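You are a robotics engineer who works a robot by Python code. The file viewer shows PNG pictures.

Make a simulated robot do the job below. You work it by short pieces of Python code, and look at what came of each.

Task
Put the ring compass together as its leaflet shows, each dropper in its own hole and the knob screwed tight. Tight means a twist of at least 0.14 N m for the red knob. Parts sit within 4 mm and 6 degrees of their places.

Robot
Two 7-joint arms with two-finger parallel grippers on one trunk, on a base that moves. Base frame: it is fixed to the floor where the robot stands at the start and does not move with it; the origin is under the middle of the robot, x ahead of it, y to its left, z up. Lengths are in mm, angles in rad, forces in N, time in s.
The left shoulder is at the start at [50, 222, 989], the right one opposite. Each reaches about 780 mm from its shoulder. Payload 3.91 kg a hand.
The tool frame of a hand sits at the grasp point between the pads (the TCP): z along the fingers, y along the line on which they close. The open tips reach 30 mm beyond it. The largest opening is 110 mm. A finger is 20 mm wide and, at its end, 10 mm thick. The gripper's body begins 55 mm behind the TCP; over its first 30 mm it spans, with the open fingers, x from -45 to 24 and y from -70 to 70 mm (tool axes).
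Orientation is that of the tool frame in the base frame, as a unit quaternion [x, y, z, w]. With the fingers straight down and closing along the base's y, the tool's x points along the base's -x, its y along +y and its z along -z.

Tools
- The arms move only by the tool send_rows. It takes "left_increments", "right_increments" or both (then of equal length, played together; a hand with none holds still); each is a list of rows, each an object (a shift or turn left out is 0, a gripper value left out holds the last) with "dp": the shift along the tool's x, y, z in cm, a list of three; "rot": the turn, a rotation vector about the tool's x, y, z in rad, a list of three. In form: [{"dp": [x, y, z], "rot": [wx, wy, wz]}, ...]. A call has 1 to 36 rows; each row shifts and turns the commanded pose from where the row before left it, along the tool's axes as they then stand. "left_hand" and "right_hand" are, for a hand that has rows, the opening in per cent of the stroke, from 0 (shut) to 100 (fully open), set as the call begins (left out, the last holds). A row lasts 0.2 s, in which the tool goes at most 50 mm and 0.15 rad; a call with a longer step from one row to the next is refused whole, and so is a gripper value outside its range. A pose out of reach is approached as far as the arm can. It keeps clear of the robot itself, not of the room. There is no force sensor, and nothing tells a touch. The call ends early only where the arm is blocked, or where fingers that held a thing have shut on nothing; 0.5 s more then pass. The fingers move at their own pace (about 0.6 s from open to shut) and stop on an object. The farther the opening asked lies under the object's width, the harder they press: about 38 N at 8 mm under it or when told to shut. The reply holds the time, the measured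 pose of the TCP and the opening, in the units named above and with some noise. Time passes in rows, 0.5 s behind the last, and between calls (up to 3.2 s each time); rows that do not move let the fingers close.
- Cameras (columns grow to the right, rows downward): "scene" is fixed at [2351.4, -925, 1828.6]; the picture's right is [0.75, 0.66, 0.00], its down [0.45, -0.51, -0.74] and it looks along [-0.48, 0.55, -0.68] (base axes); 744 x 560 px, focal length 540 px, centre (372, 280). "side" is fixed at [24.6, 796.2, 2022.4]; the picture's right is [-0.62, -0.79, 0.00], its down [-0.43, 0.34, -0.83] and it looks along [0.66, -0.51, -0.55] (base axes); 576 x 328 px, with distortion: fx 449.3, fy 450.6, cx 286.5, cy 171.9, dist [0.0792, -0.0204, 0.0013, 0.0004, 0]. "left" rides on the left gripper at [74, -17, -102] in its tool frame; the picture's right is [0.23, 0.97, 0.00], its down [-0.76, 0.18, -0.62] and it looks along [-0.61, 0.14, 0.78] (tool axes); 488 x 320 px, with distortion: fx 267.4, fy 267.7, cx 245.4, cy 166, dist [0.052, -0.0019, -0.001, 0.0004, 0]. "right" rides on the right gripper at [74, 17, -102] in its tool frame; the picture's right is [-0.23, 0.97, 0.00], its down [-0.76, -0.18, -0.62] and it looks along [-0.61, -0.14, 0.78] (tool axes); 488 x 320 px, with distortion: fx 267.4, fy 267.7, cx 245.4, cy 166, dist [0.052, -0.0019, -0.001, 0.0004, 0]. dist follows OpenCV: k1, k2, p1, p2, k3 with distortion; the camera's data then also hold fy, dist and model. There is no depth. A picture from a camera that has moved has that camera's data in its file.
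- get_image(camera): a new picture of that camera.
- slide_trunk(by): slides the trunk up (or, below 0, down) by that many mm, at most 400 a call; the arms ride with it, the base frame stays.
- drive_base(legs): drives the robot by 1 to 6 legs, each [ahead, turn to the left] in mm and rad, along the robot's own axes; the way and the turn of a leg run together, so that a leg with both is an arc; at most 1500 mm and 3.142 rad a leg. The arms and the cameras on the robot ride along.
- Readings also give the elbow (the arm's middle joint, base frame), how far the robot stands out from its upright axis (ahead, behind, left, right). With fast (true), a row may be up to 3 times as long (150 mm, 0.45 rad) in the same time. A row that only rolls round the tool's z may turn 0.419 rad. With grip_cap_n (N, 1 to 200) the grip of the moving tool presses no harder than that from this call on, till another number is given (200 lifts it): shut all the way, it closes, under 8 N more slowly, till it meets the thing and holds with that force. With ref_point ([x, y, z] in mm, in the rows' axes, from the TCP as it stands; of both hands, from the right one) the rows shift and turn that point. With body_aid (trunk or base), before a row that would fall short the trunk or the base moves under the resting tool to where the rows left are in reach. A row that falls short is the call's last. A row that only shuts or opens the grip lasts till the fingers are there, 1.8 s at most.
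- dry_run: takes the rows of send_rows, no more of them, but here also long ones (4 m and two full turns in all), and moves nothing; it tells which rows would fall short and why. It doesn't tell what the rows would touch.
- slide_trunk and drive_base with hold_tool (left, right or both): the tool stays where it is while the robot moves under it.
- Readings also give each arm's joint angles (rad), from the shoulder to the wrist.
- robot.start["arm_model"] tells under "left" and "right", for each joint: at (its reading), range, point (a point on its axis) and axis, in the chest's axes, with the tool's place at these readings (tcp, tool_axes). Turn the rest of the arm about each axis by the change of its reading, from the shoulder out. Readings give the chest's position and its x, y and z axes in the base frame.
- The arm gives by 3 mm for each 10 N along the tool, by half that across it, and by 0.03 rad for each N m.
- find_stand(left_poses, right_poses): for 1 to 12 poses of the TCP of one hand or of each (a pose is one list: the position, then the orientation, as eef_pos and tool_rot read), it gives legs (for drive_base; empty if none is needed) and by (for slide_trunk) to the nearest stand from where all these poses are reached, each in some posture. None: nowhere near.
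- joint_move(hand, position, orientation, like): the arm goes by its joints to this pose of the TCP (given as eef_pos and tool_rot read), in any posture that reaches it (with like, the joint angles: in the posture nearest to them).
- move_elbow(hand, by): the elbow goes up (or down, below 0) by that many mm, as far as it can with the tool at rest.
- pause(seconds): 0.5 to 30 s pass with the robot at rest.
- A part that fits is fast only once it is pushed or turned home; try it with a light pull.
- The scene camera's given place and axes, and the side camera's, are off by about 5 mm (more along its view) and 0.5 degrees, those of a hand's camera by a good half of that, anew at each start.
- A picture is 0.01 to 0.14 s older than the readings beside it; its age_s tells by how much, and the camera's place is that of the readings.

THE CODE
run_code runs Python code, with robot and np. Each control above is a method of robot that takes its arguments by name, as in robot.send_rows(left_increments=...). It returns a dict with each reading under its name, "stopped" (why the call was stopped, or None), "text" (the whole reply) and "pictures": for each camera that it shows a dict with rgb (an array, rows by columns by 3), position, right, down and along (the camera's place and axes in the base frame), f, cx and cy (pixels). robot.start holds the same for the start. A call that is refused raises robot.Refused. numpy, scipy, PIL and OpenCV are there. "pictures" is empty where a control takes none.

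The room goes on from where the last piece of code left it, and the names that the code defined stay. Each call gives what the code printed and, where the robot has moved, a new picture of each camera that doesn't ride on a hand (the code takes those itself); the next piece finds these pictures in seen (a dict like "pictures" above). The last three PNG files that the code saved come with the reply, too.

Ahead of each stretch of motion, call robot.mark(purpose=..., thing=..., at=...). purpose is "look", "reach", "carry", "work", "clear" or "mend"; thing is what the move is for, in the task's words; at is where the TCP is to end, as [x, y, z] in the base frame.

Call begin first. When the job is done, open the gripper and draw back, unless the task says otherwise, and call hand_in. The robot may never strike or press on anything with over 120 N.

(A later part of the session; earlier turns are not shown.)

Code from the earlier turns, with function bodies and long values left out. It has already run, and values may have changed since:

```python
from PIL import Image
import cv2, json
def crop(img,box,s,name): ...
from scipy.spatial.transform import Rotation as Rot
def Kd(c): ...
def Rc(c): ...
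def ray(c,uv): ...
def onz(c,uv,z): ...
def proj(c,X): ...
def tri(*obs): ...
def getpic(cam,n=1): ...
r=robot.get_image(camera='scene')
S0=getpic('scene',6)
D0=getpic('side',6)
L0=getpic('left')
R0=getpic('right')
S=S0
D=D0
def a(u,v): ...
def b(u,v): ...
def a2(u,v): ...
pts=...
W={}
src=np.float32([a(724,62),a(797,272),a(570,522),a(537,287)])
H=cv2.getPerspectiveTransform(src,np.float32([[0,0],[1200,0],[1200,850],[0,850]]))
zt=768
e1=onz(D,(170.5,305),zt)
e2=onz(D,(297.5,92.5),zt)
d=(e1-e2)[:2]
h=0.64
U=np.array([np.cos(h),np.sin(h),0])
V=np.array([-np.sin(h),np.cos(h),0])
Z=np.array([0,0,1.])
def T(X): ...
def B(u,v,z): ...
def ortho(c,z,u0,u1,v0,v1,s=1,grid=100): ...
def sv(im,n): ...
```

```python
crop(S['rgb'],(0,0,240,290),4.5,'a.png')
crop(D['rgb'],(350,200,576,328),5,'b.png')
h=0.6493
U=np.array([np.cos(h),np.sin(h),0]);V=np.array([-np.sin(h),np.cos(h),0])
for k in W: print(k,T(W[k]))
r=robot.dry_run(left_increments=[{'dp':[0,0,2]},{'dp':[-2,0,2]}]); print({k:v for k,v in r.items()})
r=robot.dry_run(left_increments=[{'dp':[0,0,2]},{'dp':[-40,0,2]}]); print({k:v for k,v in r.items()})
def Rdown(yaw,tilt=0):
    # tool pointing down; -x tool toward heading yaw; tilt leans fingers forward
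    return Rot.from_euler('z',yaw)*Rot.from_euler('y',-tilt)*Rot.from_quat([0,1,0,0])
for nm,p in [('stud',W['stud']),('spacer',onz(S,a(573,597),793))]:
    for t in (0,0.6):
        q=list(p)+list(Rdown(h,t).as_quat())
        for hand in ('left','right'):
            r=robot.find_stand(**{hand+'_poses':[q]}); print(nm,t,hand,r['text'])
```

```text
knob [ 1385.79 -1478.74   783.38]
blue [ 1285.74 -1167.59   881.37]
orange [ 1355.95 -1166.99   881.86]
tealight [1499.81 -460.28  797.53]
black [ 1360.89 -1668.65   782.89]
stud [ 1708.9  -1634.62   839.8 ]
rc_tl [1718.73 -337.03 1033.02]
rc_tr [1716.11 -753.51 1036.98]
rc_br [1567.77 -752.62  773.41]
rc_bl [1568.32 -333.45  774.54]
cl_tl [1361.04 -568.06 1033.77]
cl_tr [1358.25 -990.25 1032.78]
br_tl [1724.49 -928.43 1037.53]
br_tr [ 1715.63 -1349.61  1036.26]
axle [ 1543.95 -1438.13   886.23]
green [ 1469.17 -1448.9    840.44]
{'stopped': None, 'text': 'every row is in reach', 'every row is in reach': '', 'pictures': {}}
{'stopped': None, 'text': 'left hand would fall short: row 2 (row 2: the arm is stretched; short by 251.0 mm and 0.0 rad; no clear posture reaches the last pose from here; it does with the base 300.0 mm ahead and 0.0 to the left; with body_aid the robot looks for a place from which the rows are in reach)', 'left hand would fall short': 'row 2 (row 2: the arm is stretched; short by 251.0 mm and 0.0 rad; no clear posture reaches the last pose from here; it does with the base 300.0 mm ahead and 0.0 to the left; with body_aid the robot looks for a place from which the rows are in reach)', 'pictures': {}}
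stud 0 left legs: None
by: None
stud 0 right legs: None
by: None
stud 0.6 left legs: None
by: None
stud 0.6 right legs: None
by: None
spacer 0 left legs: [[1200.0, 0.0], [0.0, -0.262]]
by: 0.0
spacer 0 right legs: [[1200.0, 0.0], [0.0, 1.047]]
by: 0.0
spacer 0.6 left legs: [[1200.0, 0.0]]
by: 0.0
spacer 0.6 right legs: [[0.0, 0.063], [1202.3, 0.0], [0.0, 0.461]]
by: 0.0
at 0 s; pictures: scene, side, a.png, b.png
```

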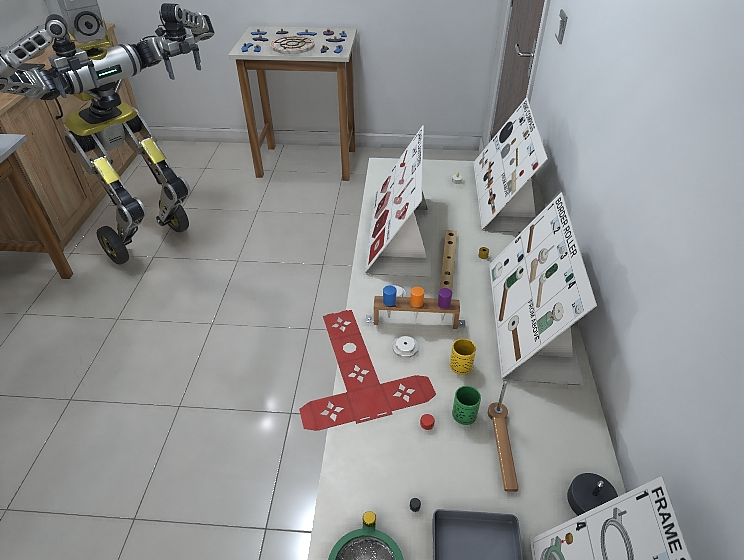

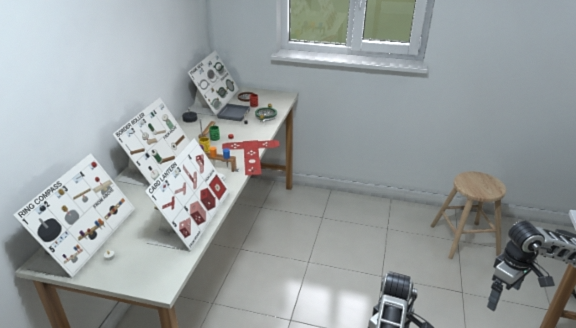

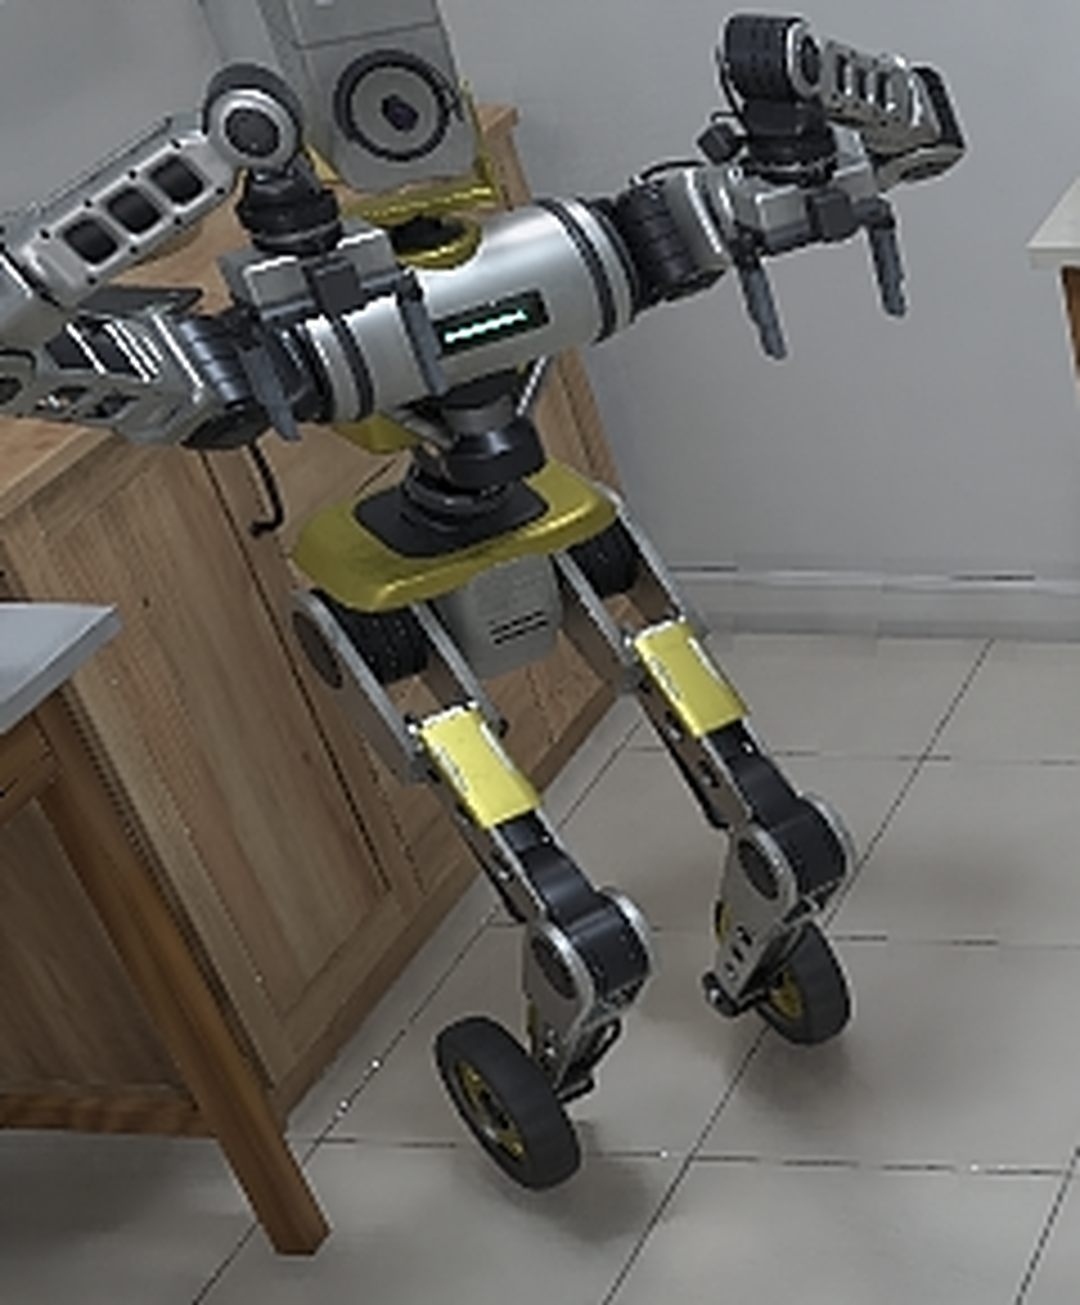

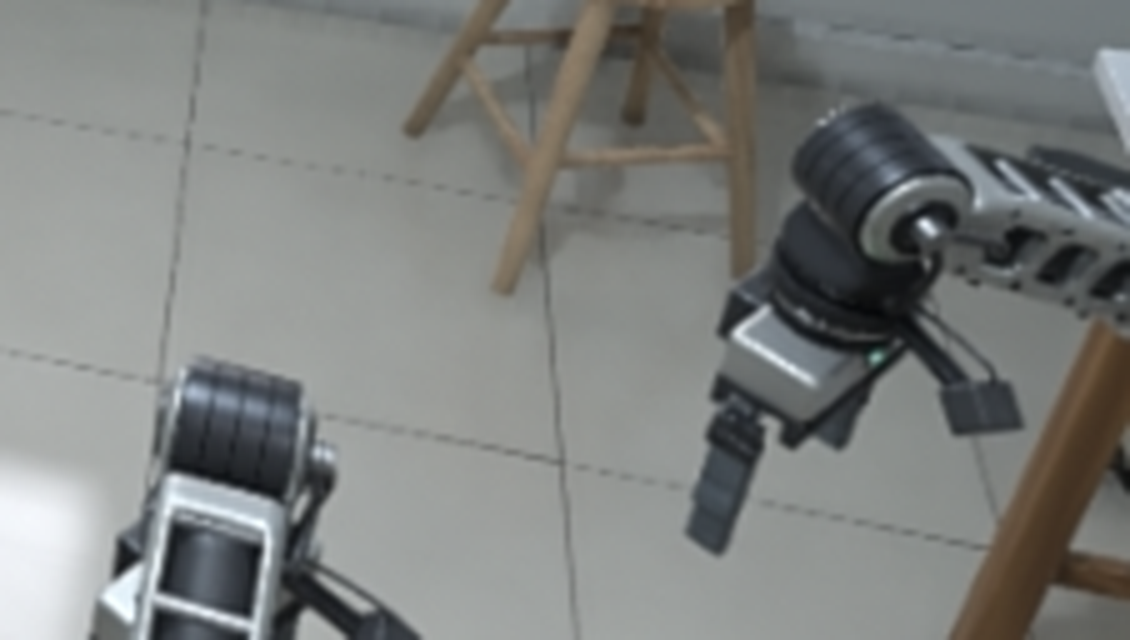

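```python
def c45(u,v): return (u/4.5-.39,v/4.5-.39)
Sm=dict(S); M=np.array([1,-1,1.])
for k in ('position','right','down','along'): Sm[k]=S[k]*M
for nm,p,q in [('thigh top',(421,722),(680,622)),('thigh bot',(487,826),(748,715)),('hip front',(370,610),(615,520)),('wheel',(535,1190),(805,1043)),('knee front',(620,970),(820,865)),('hip back',(295,548),(560,462))]:
    print(nm,tri((S,c45(*p)),(Sm,c45(*q))))
AM=robot.start['arm_model']
def fk(hand,q):
    m=AM[hand]; R=np.eye(3); t=np.zeros(3); pts=[];axs=[]
    for i in range(7):
        p=np.array(m['point'][i]);ax=np.array(m['axis'][i]);ax=ax/np.linalg.norm(ax)
        pts.append(R@p+t);axs.append(R@ax)
        Ri=cv2.Rodrigues(ax*(q[i]-m['at'][i]))[0]
        t=R@(p-Ri@p)+t; R=R@Ri
    return R@np.array(m['tcp'])+t, R@np.array(m['tool_axes']).T, np.array(pts), np.array(axs)
for hand in AM:
    p,R,pts,axs=fk(hand,np.zeros(7)); print(hand,p,R,pts,axs,sep='\n')
crop(D['rgb'],(0,130,330,328),4,'b.png')
```

```text
thigh top (array([  24.45, -142.67,  595.33]), [2.8, 2.8])
thigh bot (array([ 105.94, -147.65,  513.06]), [2.0, 2.0])
hip front (array([ -27.22, -131.54,  695.22]), [1.2, 1.2])
wheel (array([ -75.56, -185.64,  -40.34]), [1.0, 1.0])
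knee front (array([ 230.43, -120.  ,  387.64]), [2.9, 2.9])
hip back (array([-134.31, -140.43,  725.37]), [3.8, 3.8])
left
[  50.13  222.37 -775.68]
[[-1. -0.  0.]
 [-0.  1. -0.]
 [ 0. -0. -1.]]
[[  50.    157.8     0.  ]
 [  50.    222.2     0.  ]
 [  49.96  222.21  -89.31]
 [  69.92  222.23 -297.64]
 [  49.98  222.33 -389.83]
 [  50.05  222.33 -585.68]
 [  50.08  222.33 -640.68]]
[[ 0. -1.  0.]
 [ 1.  0.  0.]
 [ 0. -0.  1.]
 [-0. -1. -0.]
 [-0. -0.  1.]
 [-0. -1. -0.]
 [-0.  0.  1.]]
right
[  50.12 -222.12 -775.59]
[[-1.  0.  0.]
 [ 0.  1.  0.]
 [-0.  0. -1.]]
[[  50.   -157.8     0.  ]
 [  50.   -222.2     0.  ]
 [  50.   -222.2   -89.35]
 [  70.04 -222.21 -297.63]
 [  50.09 -222.22 -389.75]
 [  50.09 -222.12 -585.59]
 [  50.1  -222.11 -640.59]]
[[ 0. -1.  0.]
 [-1.  0. -0.]
 [ 0.  0. -1.]
 [ 0. -1. -0.]
 [ 0.  0. -1.]
 [ 0. -1. -0.]
 [ 0.  0. -1.]]
at 0 s; pictures: b.png
```

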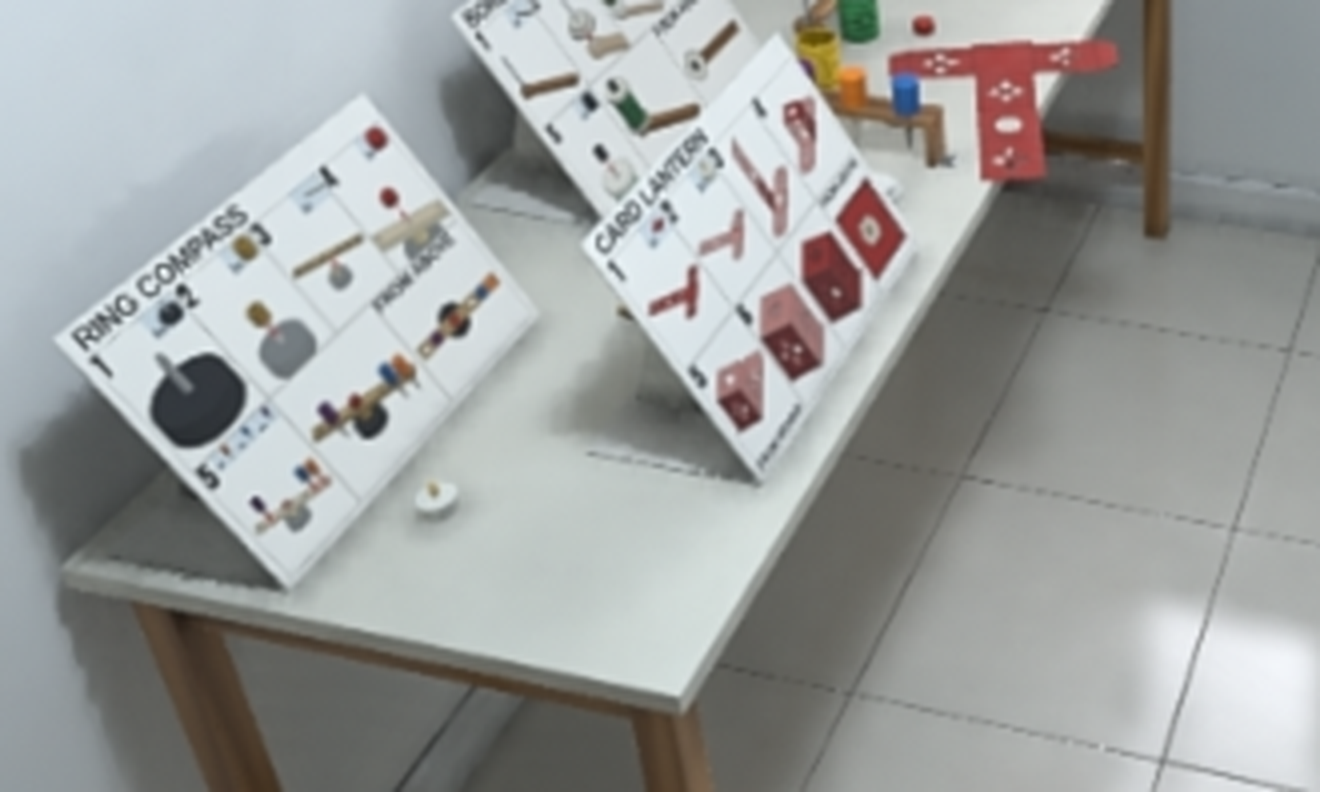

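```python
sv(np.hstack([ortho(S,798,1630,1800,-1730,-1550,4,20),ortho(S,788,1310,1480,-1570,-1390,4,20)]),'a.png')
sv(ortho(S,780,1240,1640,-1220,-720,3,50),'b.png')
im=[np.array(Image.fromarray(S['rgb']).crop(bx).resize((560,560),Image.BICUBIC)) for bx in [(469,239,497,267),(413,408,441,436),(562,464,622,524),(365,260,465,360),(430,222,470,262),(430,255,470,295)]]
sv(np.vstack([np.hstack(im[:3]),np.hstack(im[3:])]),'c.png')
```

```text
at 0 s; pictures: a.png, b.png, c.png
```

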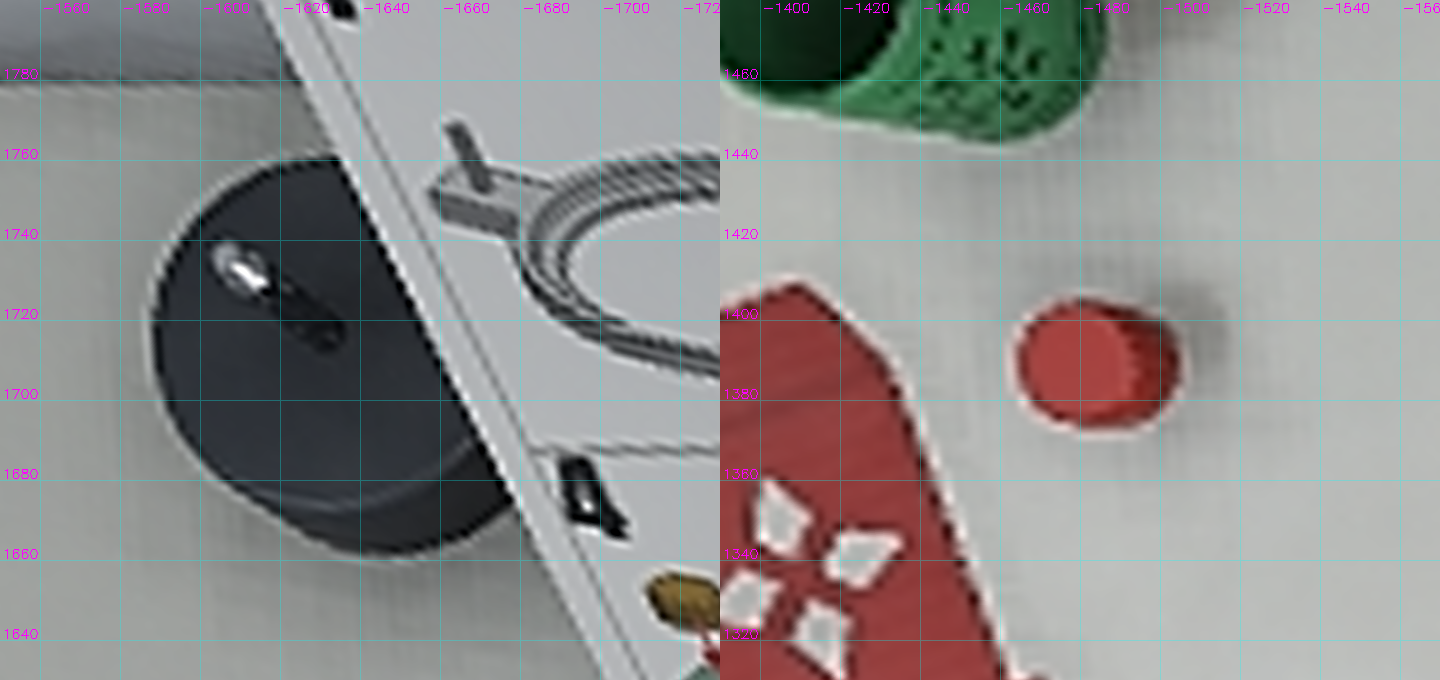

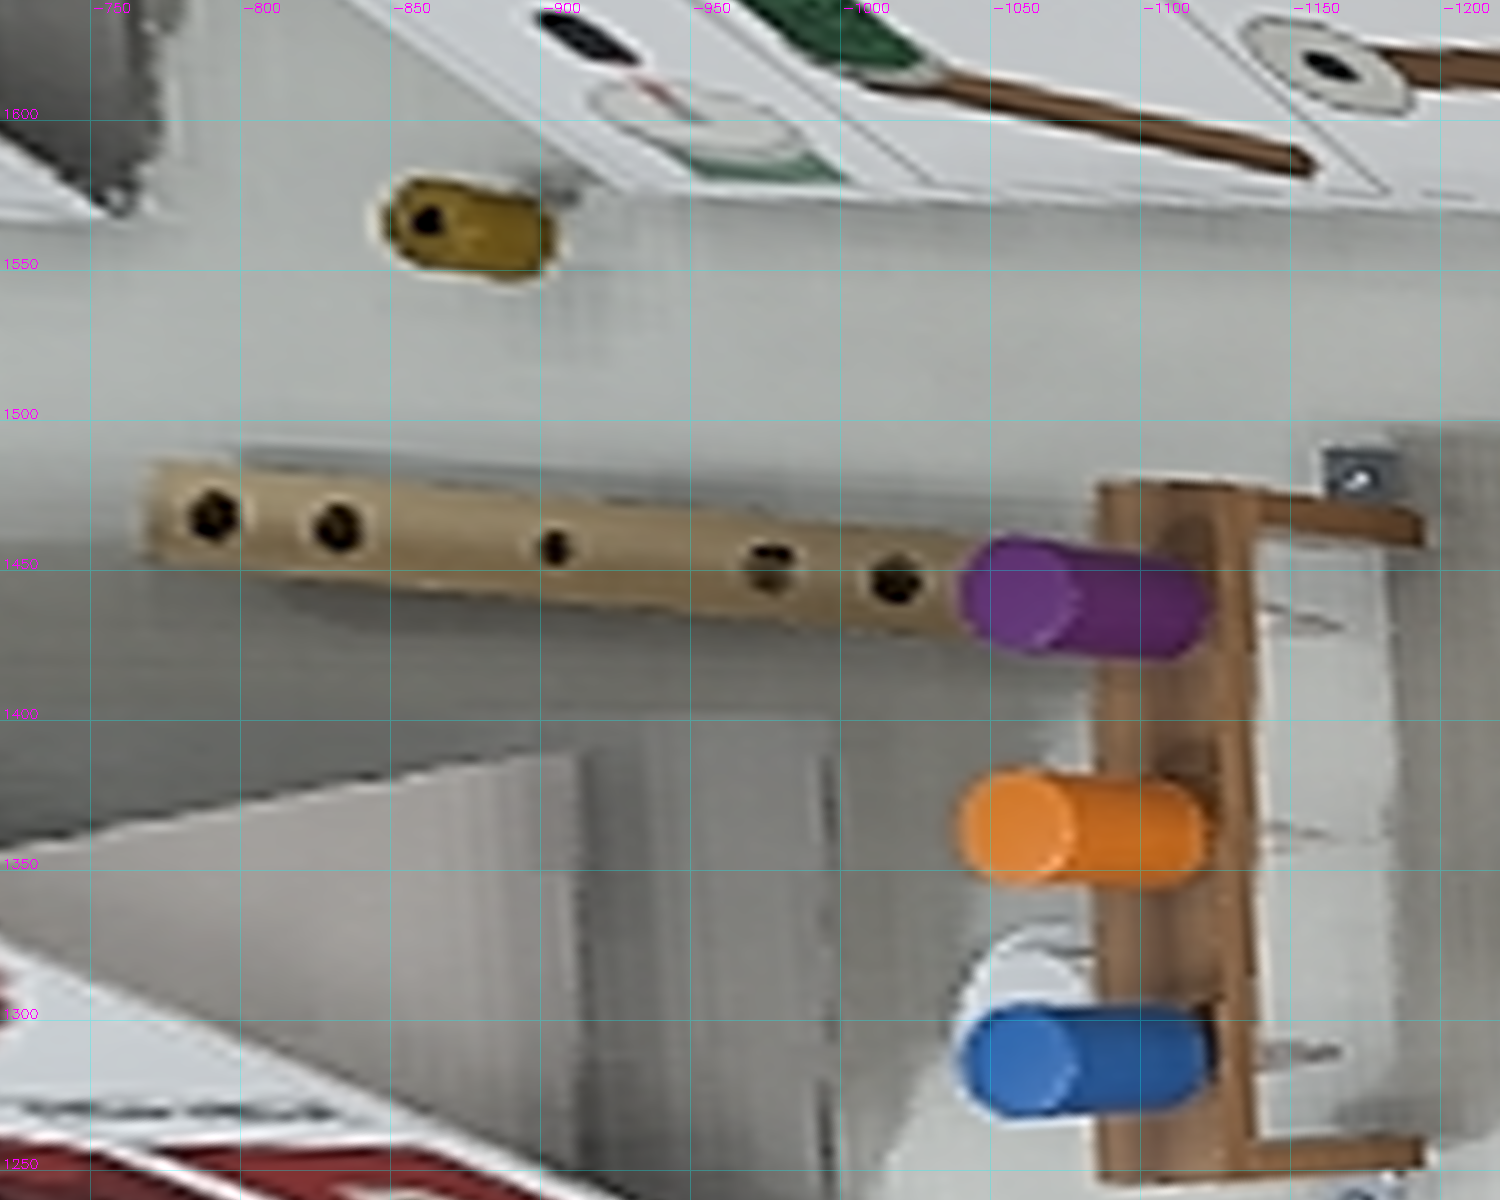

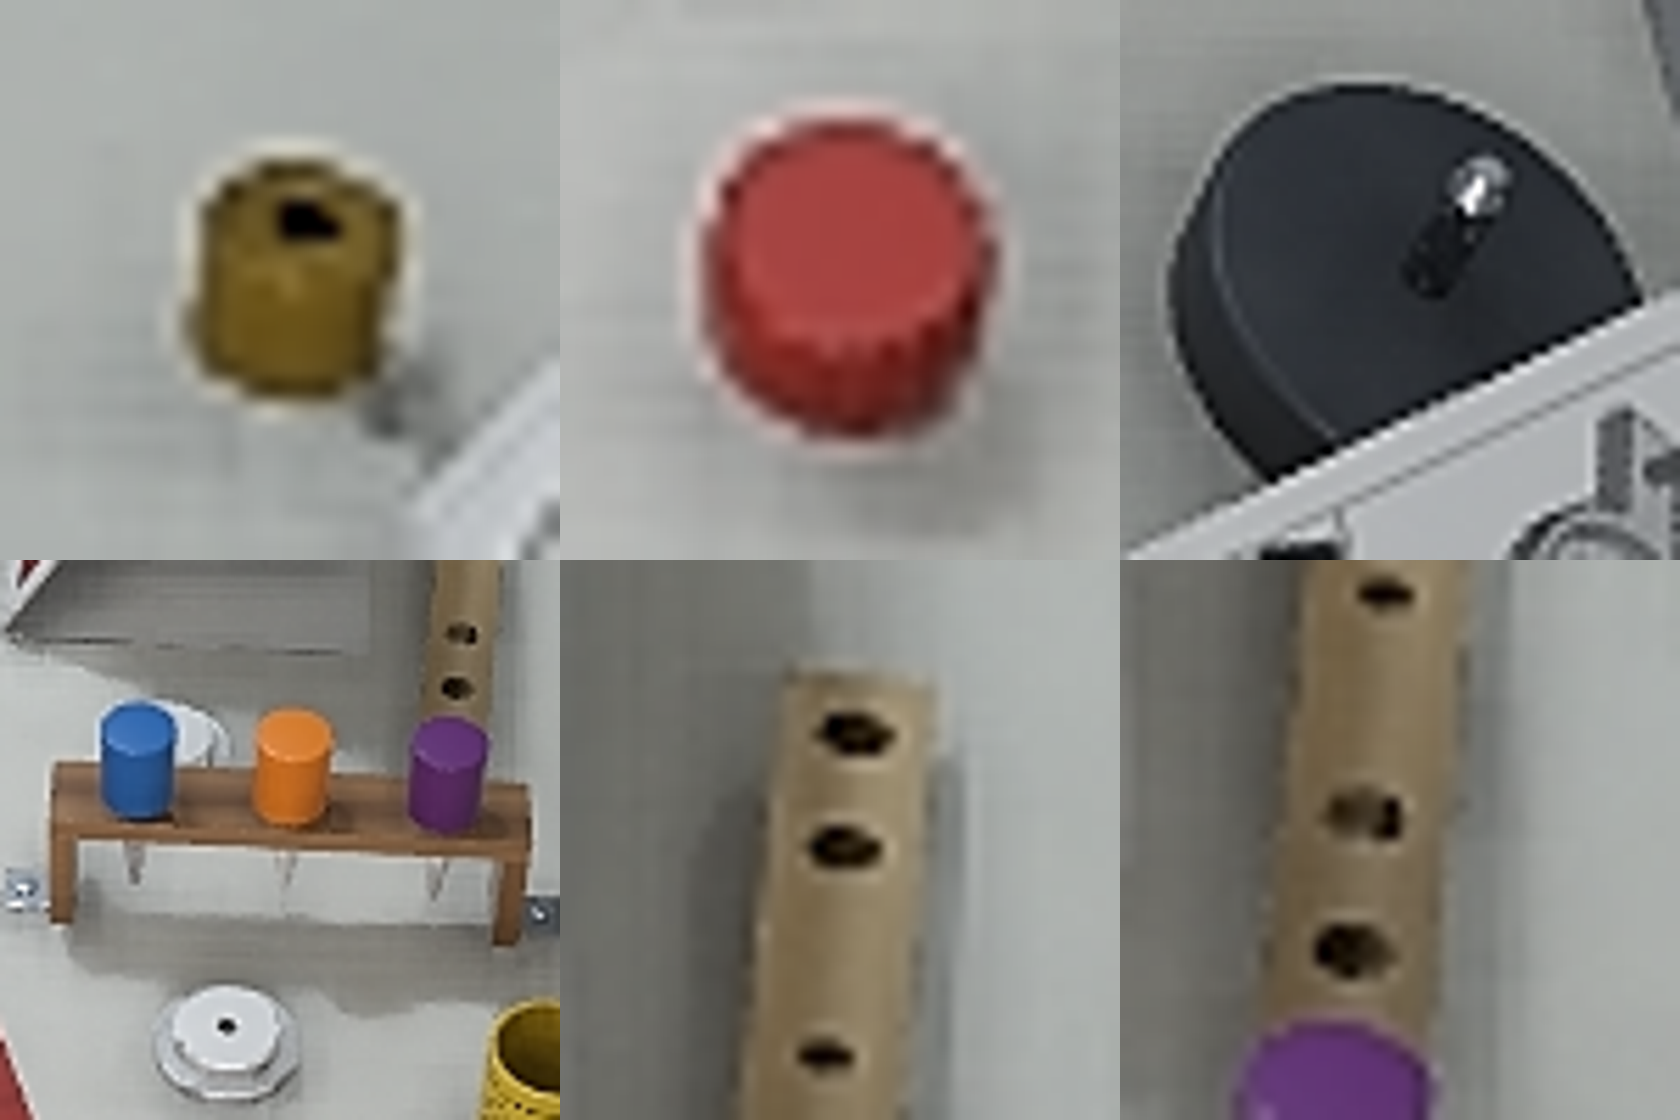

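```python
print('sieve leaflet tl',T(onz(S,a2(1086,590),1035)), 'yellow knob',T(onz(S,a2(208,710),805)),'tray',T(onz(S,a2(402,692),790)),T(onz(S,a2(655,705),790)),'yellow',T(onz(S,a2(493,202),840)),'cap',T(onz(S,a2(316,190),790)),'handle end',T(onz(S,a2(634,630),785)))
RT=np.stack([U,V,Z],1)   # table->base
def Rz(a): return cv2.Rodrigues(np.array([0,0,a*1.]))[0]
def Ry(a): return cv2.Rodrigues(np.array([0,a*1.,0]))[0]
R00=np.diag([1.,-1,-1])
def Ro(az,t): return Rz(np.radians(az))@Ry(-np.radians(t))@R00   # table frame, camera on the outer side
def sdbox(P,c,hs,R=None):
    Q=P-c
    if R is not None: Q=Q@R
    q=np.abs(Q)-hs; return np.linalg.norm(np.maximum(q,0),axis=1)+np.minimum(q.max(1),0)
def sdcyl(P,c,r,z0,z1):
    q=np.stack([np.linalg.norm(P[:,:2]-c,axis=1)-r,np.abs(P[:,2]-(z0+z1)/2)-(z1-z0)/2],1); return np.linalg.norm(np.maximum(q,0),axis=1)+np.minimum(q.max(1),0)
ENV={}
def box(n,u0,u1,v0,v1,z0,z1): ENV[n]=(sdbox,(np.array([u0+u1,v0+v1,z0+z1])/2,np.array([u1-u0,v1-v0,z1-z0])/2))
def cyl(n,u,v,r,z1,z0=760): ENV[n]=(sdcyl,(np.array([u,v]),r,z0,z1))
def leaf(n,u0,v0,v1): ENV[n]=(sdbox,(np.array([u0+75,(v0+v1)/2,902]),np.array([3,(v1-v0)/2,153]),Ry(np.arctan2(150,265))))
leaf('lanternL',1211,-990,-568);leaf('rollerL',1570,-1350,-925);leaf('ringL',1568,-755,-335);leaf('sieveL',1570,-2150,-1728)
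box('prop',1300,1390,-912,-650,760,800);box('prop2',1300,1360,-912,-650,760,900)
box('table',1166,1795,-2200,-310,738,768);box('wall',1820,2000,-3000,0,0,3000)
box('rack',1250,1470,-1188,-1146,760,836)
for n,u in (('blue',1288),('orange',1358),('purple',1428)): cyl(n,u,-1167,18,883)
cyl('green',1471,-1448,33,841);cyl('yellow',1473,-1307,33,841);cyl('cap',1336,-1262,36,792);cyl('cap2',1295,-1080,36,792);cyl('axle',1546,-1438,5,888)
box('handle',1525,1578,-1632,-1412,760,790);cyl('knob',1389,-1479,16,790);cyl('black',1363,-1669,13,790)
box('tray',1398,1565,-1880,-1680,760,795);cyl('sieve',1275,-1810,78,800);cyl('yknob',1275,-1712,14,815)
def hand_pts(hand,w=60):
    s=-1 if hand=='left' else 1; L=[]
    for z in (-150,-125): L.append([0,0,z,42])
    for y in np.linspace(-62,62,6):
        for z in (-65,-85,-100):
            for x in (-35,-10,14): L.append([x,y,z,10])
    L+= [[78,17*s,-108,22],[55,12*s,-128,14]]
    for sg in (-1,1):
        for z,t in ((25,5),(15,5),(0,6),(-15,7),(-30,8),(-45,9)):
            for x in (-5,5): L.append([x,sg*(w/2+t),z,t])
    return np.array(L,float)
def chest(base): # base=(u,v,yaw,z)
    return np.array([base[0],base[1],base[3]]),Rz(base[2])
def arm_pts(hand,q,base,w=60,parts='all'):
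    c,Rb=chest(base); p,R,pts,_=fk(hand,q); L=[]
    for s in np.linspace(0,1,8): L.append([*(pts[1]*(1-s)+pts[3]*s),48])
    for s in np.linspace(0,1,10): L.append([*(pts[3]*(1-s)+pts[5]*s),44])
    L.append([*pts[5],52]); L=np.array(L)
    if parts=='all':
        Hn=hand_pts(hand,w); Hn[:,:3]=Hn[:,:3]@R.T+p; L=np.vstack([L,Hn])
    L[:,:3]=L[:,:3]@Rb.T+c; return L
def clear(L,skip=()):
    best=(1e9,None,None)
    for n,(f,ar) in ENV.items():
        if n in skip: continue
        d=f(L[:,:3],*ar)-L[:,3]; i=d.argmin()
        if d[i]<best[0]: best=(round(float(d[i]),1),n,int(i))
    return best
LIM=np.array(AM['left']['range'])
def jac(hand,q):
    p,R,pts,axs=fk(hand,q); return p,R,pts,axs,np.vstack([np.cross(axs,p-pts).T/300,axs.T])
def swivel(hand,q):
    _,_,pts,_=fk(hand,q); n=pts[5]-pts[1]; n/=np.linalg.norm(n); e=pts[3]-pts[1]; e-=n*(e@n)
    up=Z-n*n[2]; up/=np.linalg.norm(up); out=np.cross(up,n)*(1 if hand=='left' else -1)
    return np.degrees(np.arctan2(e@up,e@out))   # 0: out, 90: up
def ik(hand,pT,RTl,base,q0,sw=None,it=60):
    c,Rb=chest(base); pt=Rb.T@(np.array(pT)-c); Rt=Rb.T@RTl; q=np.array(q0,float)
    for k in range(it):
        p,R,pts,axs,J=jac(hand,q); e=np.r_[(pt-p)/300,Rot.from_matrix(Rt@R.T).as_rotvec()]
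        if sw is not None:
            s0=swivel(hand,q); g=np.zeros(7)
            for i in range(4):
                dq=np.zeros(7);dq[i]=1e-4; g[i]=np.radians(swivel(hand,q+dq)-s0)/1e-4
            J=np.vstack([J,g*.3]); e=np.r_[e,np.radians(sw-s0)*.3]
        if np.linalg.norm(e)<3e-4: break
        act=np.ones(7)
        for _ in range(2):
            Ja=J*act; dq=Ja.T@np.linalg.solve(Ja@Ja.T+1e-4*np.eye(len(e)),e)
            hit=((q<=LIM[:,0]+1e-6)&(dq<0))|((q>=LIM[:,1]-1e-6)&(dq>0))
            if not hit.any(): break
            act[hit]=0
        m=np.abs(dq).max(); q=np.clip(q+dq*min(1,.4/max(m,1e-9)),LIM[:,0],LIM[:,1])
    return q,float(np.linalg.norm(e[:6])*300)
qL0=np.array(AM['left']['at']);qR0=np.array(AM['right']['at']); print(swivel('left',qL0),swivel('right',qR0))
qs=np.array([1.5,.4,-1.7,1.,-1.3,1.3,0.])
import time; t0=time.time(); res=[]
for bv in (-1350,-1420,-1480):
  for bz in (1060,1140,1220):
    for az,t in ((60,35),(80,35),(100,35),(60,45),(80,45),(100,45)):
        base=(1000,bv,0,bz); R=Ro(az,t); p=np.array([1563,-877,785])-R[:,2]*20; o=[]
        for sw in (0,25,50):
            q,e=ik('left',p,R,base,qs,sw,30); o.append(clear(arm_pts('left',q,base),('table',))[:2] if e<1 else None)
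        print(bv,bz,az,t,o,round(q[3],2))
print(time.time()-t0)
```

```text
sieve leaflet tl [ 1734.89 -1717.83  1035.  ] yellow knob [ 1276.82 -1710.84   805.  ] tray [ 1400.67 -1683.98   790.  ] [ 1562.92 -1681.18   790.  ] yellow [ 1474.34 -1307.95   840.  ] cap [ 1334.79 -1262.03   790.  ] handle end [ 1556.61 -1628.96   785.  ]
-2.9033643138099716 -0.8114653548810963
-1350 1060 60 35 [(-34.5, 'lanternL'), (-40.0, 'lanternL'), None] 1.31
-1350 1060 80 35 [(-36.4, 'lanternL'), (-38.4, 'lanternL'), (-15.9, 'lanternL')] 1.1
-1350 1060 100 35 [(-37.7, 'lanternL'), (-34.4, 'lanternL'), (-20.6, 'lanternL')] 0.75
-1350 1060 60 45 [(-36.5, 'lanternL'), (-37.0, 'lanternL'), None] 1.4
-1350 1060 80 45 [(-44.8, 'lanternL'), (-34.3, 'lanternL'), (-22.0, 'lanternL')] 1.14
-1350 1060 100 45 [(-37.3, 'lanternL'), (-31.9, 'lanternL'), (-13.1, 'lanternL')] 0.71
-1350 1140 60 35 [(-38.7, 'lanternL'), (-37.0, 'lanternL'), (-6.7, 'lanternL')] 1.17
-1350 1140 80 35 [(-37.8, 'lanternL'), (-27.5, 'lanternL'), (-12.3, 'rollerL')] 0.93
-1350 1140 100 35 [(-20.9, 'lanternL'), (-16.5, 'lanternL'), (-12.1, 'rollerL')] 0.45
-1350 1140 60 45 [(-37.3, 'lanternL'), (-39.2, 'lanternL'), (-21.0, 'lanternL')] 1.24
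-1350 1140 80 45 [(-33.1, 'lanternL'), (-32.2, 'lanternL'), (-13.0, 'rollerL')] 0.95
-1350 1140 100 45 [(-10.9, 'rollerL'), (-10.9, 'rollerL'), (-10.8, 'rollerL')] 0.23
-1350 1220 60 35 [(-44.6, 'lanternL'), (-23.5, 'lanternL'), (-0.0, 'lanternL')] 0.91
-1350 1220 80 35 [(-30.0, 'lanternL'), (-13.0, 'lanternL'), (-12.3, 'rollerL')] 0.57
-1350 1220 100 35 [None, None, None] 0.5
-1350 1220 60 45 [(-43.8, 'lanternL'), (-40.3, 'lanternL'), (-15.8, 'lanternL')] 0.96
-1350 1220 80 45 [(-14.5, 'lanternL'), (-12.9, 'rollerL'), (-12.9, 'rollerL')] 0.55
-1350 1220 100 45 [None, None, None] 0.03
-1420 1060 60 35 [(-36.2, 'lanternL'), (-44.4, 'lanternL'), None] 1.14
-1420 1060 80 35 [(-32.6, 'lanternL'), (-37.0, 'lanternL'), (-16.6, 'lanternL')] 0.92
-1420 1060 100 35 [(-12.1, 'rollerL'), (-12.0, 'rollerL'), (-12.1, 'rollerL')] 0.44
-1420 1060 60 45 [(-37.2, 'lanternL'), (-44.4, 'lanternL'), None] 1.25
-1420 1060 80 45 [(-31.9, 'lanternL'), (-24.3, 'lanternL'), (-12.9, 'rollerL')] 1.0
-1420 1060 100 45 [(-10.8, 'rollerL'), (-10.8, 'rollerL'), (-10.9, 'rollerL')] 0.44
-1420 1140 60 35 [(-42.7, 'lanternL'), (-45.0, 'lanternL'), (-18.5, 'lanternL')] 0.99
-1420 1140 80 35 [(-23.4, 'lanternL'), (-20.8, 'lanternL'), (-12.3, 'rollerL')] 0.72
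-1420 1140 100 35 [None, None, None] 0.03
-1420 1140 60 45 [(-43.7, 'lanternL'), (-43.3, 'lanternL'), (-25.6, 'lanternL')] 1.09
-1420 1140 80 45 [(-12.9, 'rollerL'), (-12.9, 'rollerL'), (-13.0, 'rollerL')] 0.78
-1420 1140 100 45 [None, None, None] 0.03
-1420 1220 60 35 [(-32.1, 'lanternL'), (-26.6, 'lanternL'), (-8.8, 'lanternL')] 0.67
-1420 1220 80 35 [None, None, None] 0.03
-1420 1220 100 35 [None, None, None] 0.31
-1420 1220 60 45 [(-22.3, 'lanternL'), (-22.3, 'lanternL'), (-10.1, 'lanternL')] 0.77
-1420 1220 80 45 [None, None, None] 0.03
-1420 1220 100 45 [None, None, None] 0.03
-1480 1060 60 35 [(-29.1, 'lanternL'), (-29.2, 'lanternL'), None] 0.92
-1480 1060 80 35 [(-12.3, 'rollerL'), (-12.3, 'rollerL'), (-12.3, 'rollerL')] 0.66
-1480 1060 100 35 [None, None, None] 0.13
-1480 1060 60 45 [(-24.1, 'lanternL'), (-22.4, 'lanternL'), None] 1.08
-1480 1060 80 45 [(-13.0, 'rollerL'), (-12.9, 'rollerL'), (-12.9, 'rollerL')] 0.8
-1480 1060 100 45 [None, None, None] 0.03
-1480 1140 60 35 [(-17.7, 'lanternL'), (-17.6, 'lanternL'), (-7.6, 'lanternL')] 0.73
-1480 1140 80 35 [(-12.3, 'rollerL'), (-12.3, 'rollerL'), (-12.3, 'rollerL')] 0.19
-1480 1140 100 35 [None, None, None] 0.09
-1480 1140 60 45 [(-11.3, 'lanternL'), (-11.2, 'lanternL'), (-1.4, 'lanternL')] 0.88
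-1480 1140 80 45 [(-13.0, 'rollerL'), (-13.0, 'rollerL'), (-12.9, 'rollerL')] 0.47
-1480 1140 100 45 [None, None, None] 0.03
-1480 1220 60 35 [None, None, None] 0.03
-1480 1220 80 35 [None, None, None] 0.03
-1480 1220 100 35 [None, None, None] 0.43
-1480 1220 60 45 [(0.5, 'rollerL'), (0.5, 'rollerL'), (0.5, 'rollerL')] 0.41
-1480 1220 80 45 [None, None, None] 0.03
-1480 1220 100 45 [None, None, None] 0.03
3.338414430618286
at 0 s; pictures: none, as the robot has not moved
```

```python
leaf('sieveL',1580,-2150,-1718)
qsR=np.array([1.5,.4,-1.7,1.,-1.3,1.3,0.])
def test(hand,pt,az,t,base,dz=20,w=60,skip=(),sws=(-25,0,25)):
    R=Ro(az,t); p=np.array(pt)-R[:,2]*dz; o=[]
    for sw in sws:
        q,e=ik(hand,p,R,base,qsR,sw,40); o.append(clear(arm_pts(hand,q,base,w),('table',)+skip) if e<1 else None)
        if sw==0: q0=q
    return o,q0
for base in [(1010,-1150,0,990),(1010,-1150,0,1050),(1010,-1180,0,1050)]:
    print(base)
    for az,t in ((40,40),(50,40),(40,50),(50,50),(60,50)): print(' spacer',az,t,*test('right',[1563,-877,783],az,t,base))
    for az,t in ((-20,40),(-20,50),(-20,60),(-10,50)): print(' foot',az,t,*test('right',[1716,-1632,785],az,t,base,w=110))
    for az,t in ((84.5,30),(84.5,40)): print(' beam',az,t,*test('right',[1454,-935,780],az,t,base))
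    for az,t in ((0,0),(0,20)): print(' purple',az,t,*test('right',[1428,-1167,862],az,t,base,skip=('purple',)));print(' blue',az,t,*test('right',[1288,-1167,862],az,t,base,skip=('blue',)))
    for az,t in ((-70,65),(-55,65)): print(' hold',az,t,*test('left',[1320,-1560,786],az,t,base,dz=35,w=110))
    for az,t in ((0,0),(20,40),(35,40)): print(' place',az,t,*test('right',[1320,-1560,850],az,t,base))
```

```text
(1010, -1150, 0, 990)
 spacer 40 40 [None, None, None] [ 1.48 -0.4  -1.63  0.77 -2.01  0.87  0.64]
 spacer 50 40 [None, None, None] [ 1.48 -0.4  -1.63  0.7  -1.81  0.81  0.32]
 spacer 40 50 [(-14.5, 'orange', 10), (4.7, 'rollerL', 93), None] [ 1.44 -0.38 -1.67  0.85 -2.24  0.75  0.84]
 spacer 50 50 [(-13.8, 'orange', 11), (4.1, 'rollerL', 95), (4.2, 'rollerL', 95)] [ 1.44 -0.33 -1.67  0.84 -2.03  0.64  0.53]
 spacer 60 50 [(-11.0, 'orange', 11), (-1.6, 'rollerL', 95), (-1.6, 'rollerL', 95)] [ 1.44 -0.31 -1.66  0.78 -1.69  0.58  0.09]
 foot -20 40 [(36.0, 'sieveL', 68), (36.0, 'sieveL', 68), (36.0, 'sieveL', 68)] [ 1.48  0.67 -1.53  0.58 -1.82  0.83  0.36]
 foot -20 50 [(35.7, 'handle', 60), (35.7, 'handle', 60), (35.7, 'handle', 60)] [ 1.4   0.8  -1.5   0.86 -2.12  0.68  0.66]
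 foot -20 60 [(17.1, 'handle', 63), (17.1, 'handle', 63), (17.1, 'handle', 63)] [ 1.31  0.87 -1.46  1.   -2.49  0.57  0.99]
 foot -10 50 [(27.4, 'sieveL', 71), (27.3, 'sieveL', 71), (27.4, 'sieveL', 71)] [ 1.4   0.83 -1.49  0.82 -1.84  0.6   0.28]
 beam 84.5 30 [(10.8, 'orange', 12), (27.5, 'prop', 78), (27.5, 'prop', 78)] [ 1.52 -0.13 -1.61  1.18 -1.51  1.01 -0.19]
 beam 84.5 40 [(-0.9, 'purple', 13), (21.9, 'purple', 14), (27.4, 'prop', 78)] [ 1.49 -0.03 -1.63  1.31 -1.51  0.8  -0.19]
 purple 0 0 [(19.9, 'rack', 89), (20.2, 'rack', 77), (20.2, 'rack', 78)] [ 1.71  0.3  -1.47  1.64 -1.43  1.7   1.35]
 blue 0 0 [None, (20.2, 'rack', 77), (20.2, 'rack', 78)] [ 1.71  0.32 -1.39  2.14 -1.34  1.69  1.84]
 purple 0 20 [(18.8, 'rack', 89), (19.1, 'rack', 77), (19.1, 'rack', 77)] [ 1.69  0.34 -1.46  1.93 -1.76  1.68  1.56]
 blue 0 20 [None, (19.1, 'rack', 77), (19.1, 'rack', 77)] [ 1.68  0.23 -1.36  2.33 -1.63  1.84  2.08]
 hold -70 65 [None, None, None] [ 1.31 -0.4  -1.75  1.4  -2.81  0.64  1.19]
 hold -55 65 [None, None, None] [ 1.3  -0.4  -1.73  1.49 -2.86  0.91  1.33]
 place 0 0 [None, (78.5, 'knob', 78), None] [ 0.65  1.71 -0.47  2.09 -1.38  1.67  0.46]
 place 20 40 [(82.2, 'black', 89), (82.2, 'black', 89), (82.2, 'black', 89)] [ 1.51  2.18 -1.45  2.32 -1.33  0.92 -0.26]
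 place 35 40 [(78.4, 'yknob', 66), (78.4, 'yknob', 66), (78.4, 'yknob', 66)] [ 1.51  2.12 -1.46  2.19 -1.11  1.02 -0.66]
(1010, -1150, 0, 1050)
 spacer 40 40 [None, None, None] [ 1.37 -0.4  -1.7   0.74 -2.08  0.77  0.67]
 spacer 50 40 [None, None, None] [ 1.37 -0.4  -1.7   0.68 -1.87  0.7   0.34]
 spacer 40 50 [None, None, None] [ 1.33 -0.4  -1.75  0.76 -2.32  0.65  0.88]
 spacer 50 50 [(4.1, 'rollerL', 95), (4.2, 'rollerL', 95), None] [ 1.33 -0.37 -1.74  0.73 -2.05  0.53  0.51]
 spacer 60 50 [(-1.6, 'rollerL', 95), (-1.6, 'rollerL', 95), None] [ 1.33 -0.36 -1.73  0.65 -1.63  0.48 -0.02]
 foot -20 40 [(36.0, 'sieveL', 68), (36.0, 'sieveL', 68), (36.0, 'sieveL', 68)] [ 1.36  0.6  -1.49  0.44 -1.8   0.71  0.3 ]
 foot -20 50 [(35.7, 'handle', 60), (35.7, 'handle', 60), (35.7, 'handle', 60)] [ 1.27  0.74 -1.45  0.74 -2.17  0.57  0.67]
 foot -20 60 [(17.1, 'handle', 63), (17.1, 'handle', 63), (17.1, 'handle', 63)] [ 1.18  0.79 -1.41  0.87 -2.62  0.47  1.08]
 foot -10 50 [(27.4, 'sieveL', 71), (27.4, 'sieveL', 71), (27.4, 'sieveL', 71)] [ 1.27  0.76 -1.44  0.7  -1.82  0.49  0.21]
 beam 84.5 30 [(27.5, 'prop', 78), (27.4, 'prop', 78), (27.5, 'prop', 78)] [ 1.42 -0.15 -1.68  1.13 -1.55  0.91 -0.22]
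 beam 84.5 40 [(10.9, 'purple', 14), (27.4, 'prop', 78), (27.4, 'prop', 78)] [ 1.39 -0.05 -1.71  1.25 -1.55  0.71 -0.24]
 purple 0 0 [(20.2, 'rack', 77), (20.2, 'rack', 77), (20.2, 'rack', 78)] [ 1.61  0.31 -1.54  1.67 -1.53  1.6   1.36]
 blue 0 0 [(20.2, 'rack', 77), (20.3, 'rack', 89), (20.2, 'rack', 77)] [ 1.61  0.33 -1.52  2.18 -1.51  1.6   1.85]
 purple 0 20 [(19.1, 'rack', 77), (19.1, 'rack', 77), (19.1, 'rack', 89)] [ 1.59  0.35 -1.56  1.96 -1.9   1.6   1.6 ]
 blue 0 20 [None, (19.1, 'rack', 77), (19.1, 'rack', 77)] [ 1.59  0.23 -1.54  2.37 -1.84  1.77  2.11]
 hold -70 65 [None, None, None] [ 1.18 -0.4  -1.81  1.3  -2.86  0.56  1.14]
 hold -55 65 [None, None, None] [ 1.16 -0.4  -1.75  1.39 -2.86  0.86  1.22]
 place 0 0 [(78.5, 'knob', 78), (78.5, 'knob', 78), None] [ 1.4   1.66 -1.37  2.12 -1.54  1.59  0.46]
 place 20 40 [(82.2, 'black', 89), (82.2, 'black', 89), (82.2, 'black', 89)] [ 1.68  2.19 -1.79  2.31 -1.52  0.84 -0.28]
 place 35 40 [(78.4, 'yknob', 66), (78.4, 'yknob', 66), (78.4, 'yknob', 66)] [ 1.69  2.13 -1.78  2.18 -1.26  0.94 -0.7 ]
(1010, -1180, 0, 1050)
 spacer 40 40 [None, None, None] [ 1.36 -0.4  -1.69  0.78 -2.13  0.76  0.71]
 spacer 50 40 [None, None, None] [ 1.36 -0.4  -1.69  0.72 -1.93  0.69  0.4 ]
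 spacer 40 50 [None, None, None] [ 1.32 -0.4  -1.73  0.79 -2.37  0.65  0.91]
 spacer 50 50 [None, None, None] [ 1.32 -0.4  -1.73  0.72 -2.1   0.52  0.55]
 spacer 60 50 [None, None, None] [ 1.32 -0.4  -1.73  0.63 -1.69  0.46  0.04]
 foot -20 40 [(36.0, 'sieveL', 68), (36.0, 'sieveL', 68), (36.0, 'sieveL', 68)] [ 1.35  0.63 -1.5   0.62 -1.94  0.75  0.5 ]
 foot -20 50 [(35.6, 'handle', 60), (35.7, 'handle', 60), (35.7, 'handle', 60)] [ 1.27  0.74 -1.47  0.85 -2.29  0.63  0.83]
 foot -20 60 [(17.1, 'handle', 63), (17.1, 'handle', 63), (17.1, 'handle', 63)] [ 1.19  0.79 -1.43  0.96 -2.71  0.55  1.2 ]
 foot -10 50 [(27.4, 'sieveL', 71), (27.3, 'sieveL', 71), (27.4, 'sieveL', 71)] [ 1.26  0.78 -1.45  0.83 -2.01  0.52  0.44]
 beam 84.5 30 [(27.5, 'prop', 78), (27.5, 'prop', 78), (27.5, 'prop', 78)] [ 1.42 -0.27 -1.69  0.98 -1.52  0.92 -0.27]
 beam 84.5 40 [(13.2, 'purple', 14), (27.4, 'prop', 78), (27.4, 'prop', 78)] [ 1.39 -0.16 -1.71  1.12 -1.51  0.71 -0.27]
 purple 0 0 [(20.2, 'rack', 77), (20.2, 'rack', 77), (20.2, 'rack', 78)] [ 1.61  0.21 -1.54  1.6  -1.53  1.61  1.38]
 blue 0 0 [(20.2, 'rack', 77), (20.2, 'rack', 77), (20.2, 'rack', 77)] [ 1.61  0.22 -1.52  2.09 -1.51  1.6   1.87]
 purple 0 20 [(19.1, 'rack', 77), (19.1, 'rack', 77), (19.1, 'rack', 89)] [ 1.59  0.25 -1.56  1.88 -1.9   1.6   1.62]
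 blue 0 20 [None, (19.1, 'rack', 77), (19.1, 'rack', 77)] [ 1.59  0.12 -1.54  2.27 -1.84  1.77  2.12]
 hold -70 65 [None, None, None] [ 1.25 -0.4  -1.86  1.35 -2.86  0.6   1.25]
 hold -55 65 [None, None, None] [ 1.27 -0.4  -1.84  1.46 -2.86  0.89  1.39]
 place 0 0 [(78.5, 'knob', 78), (78.5, 'knob', 78), None] [ 1.21  1.61 -1.18  2.19 -1.54  1.59  0.58]
 place 20 40 [(82.2, 'black', 89), (82.2, 'black', 89), (82.2, 'black', 89)] [ 1.68  2.17 -1.81  2.41 -1.64  0.83 -0.13]
 place 35 40 [(78.4, 'yknob', 66), (78.4, 'yknob', 66), (78.4, 'yknob', 66)] [ 1.69  2.12 -1.8   2.28 -1.34  0.9  -0.58]
at 0 s; pictures: none, as the robot has not moved
```

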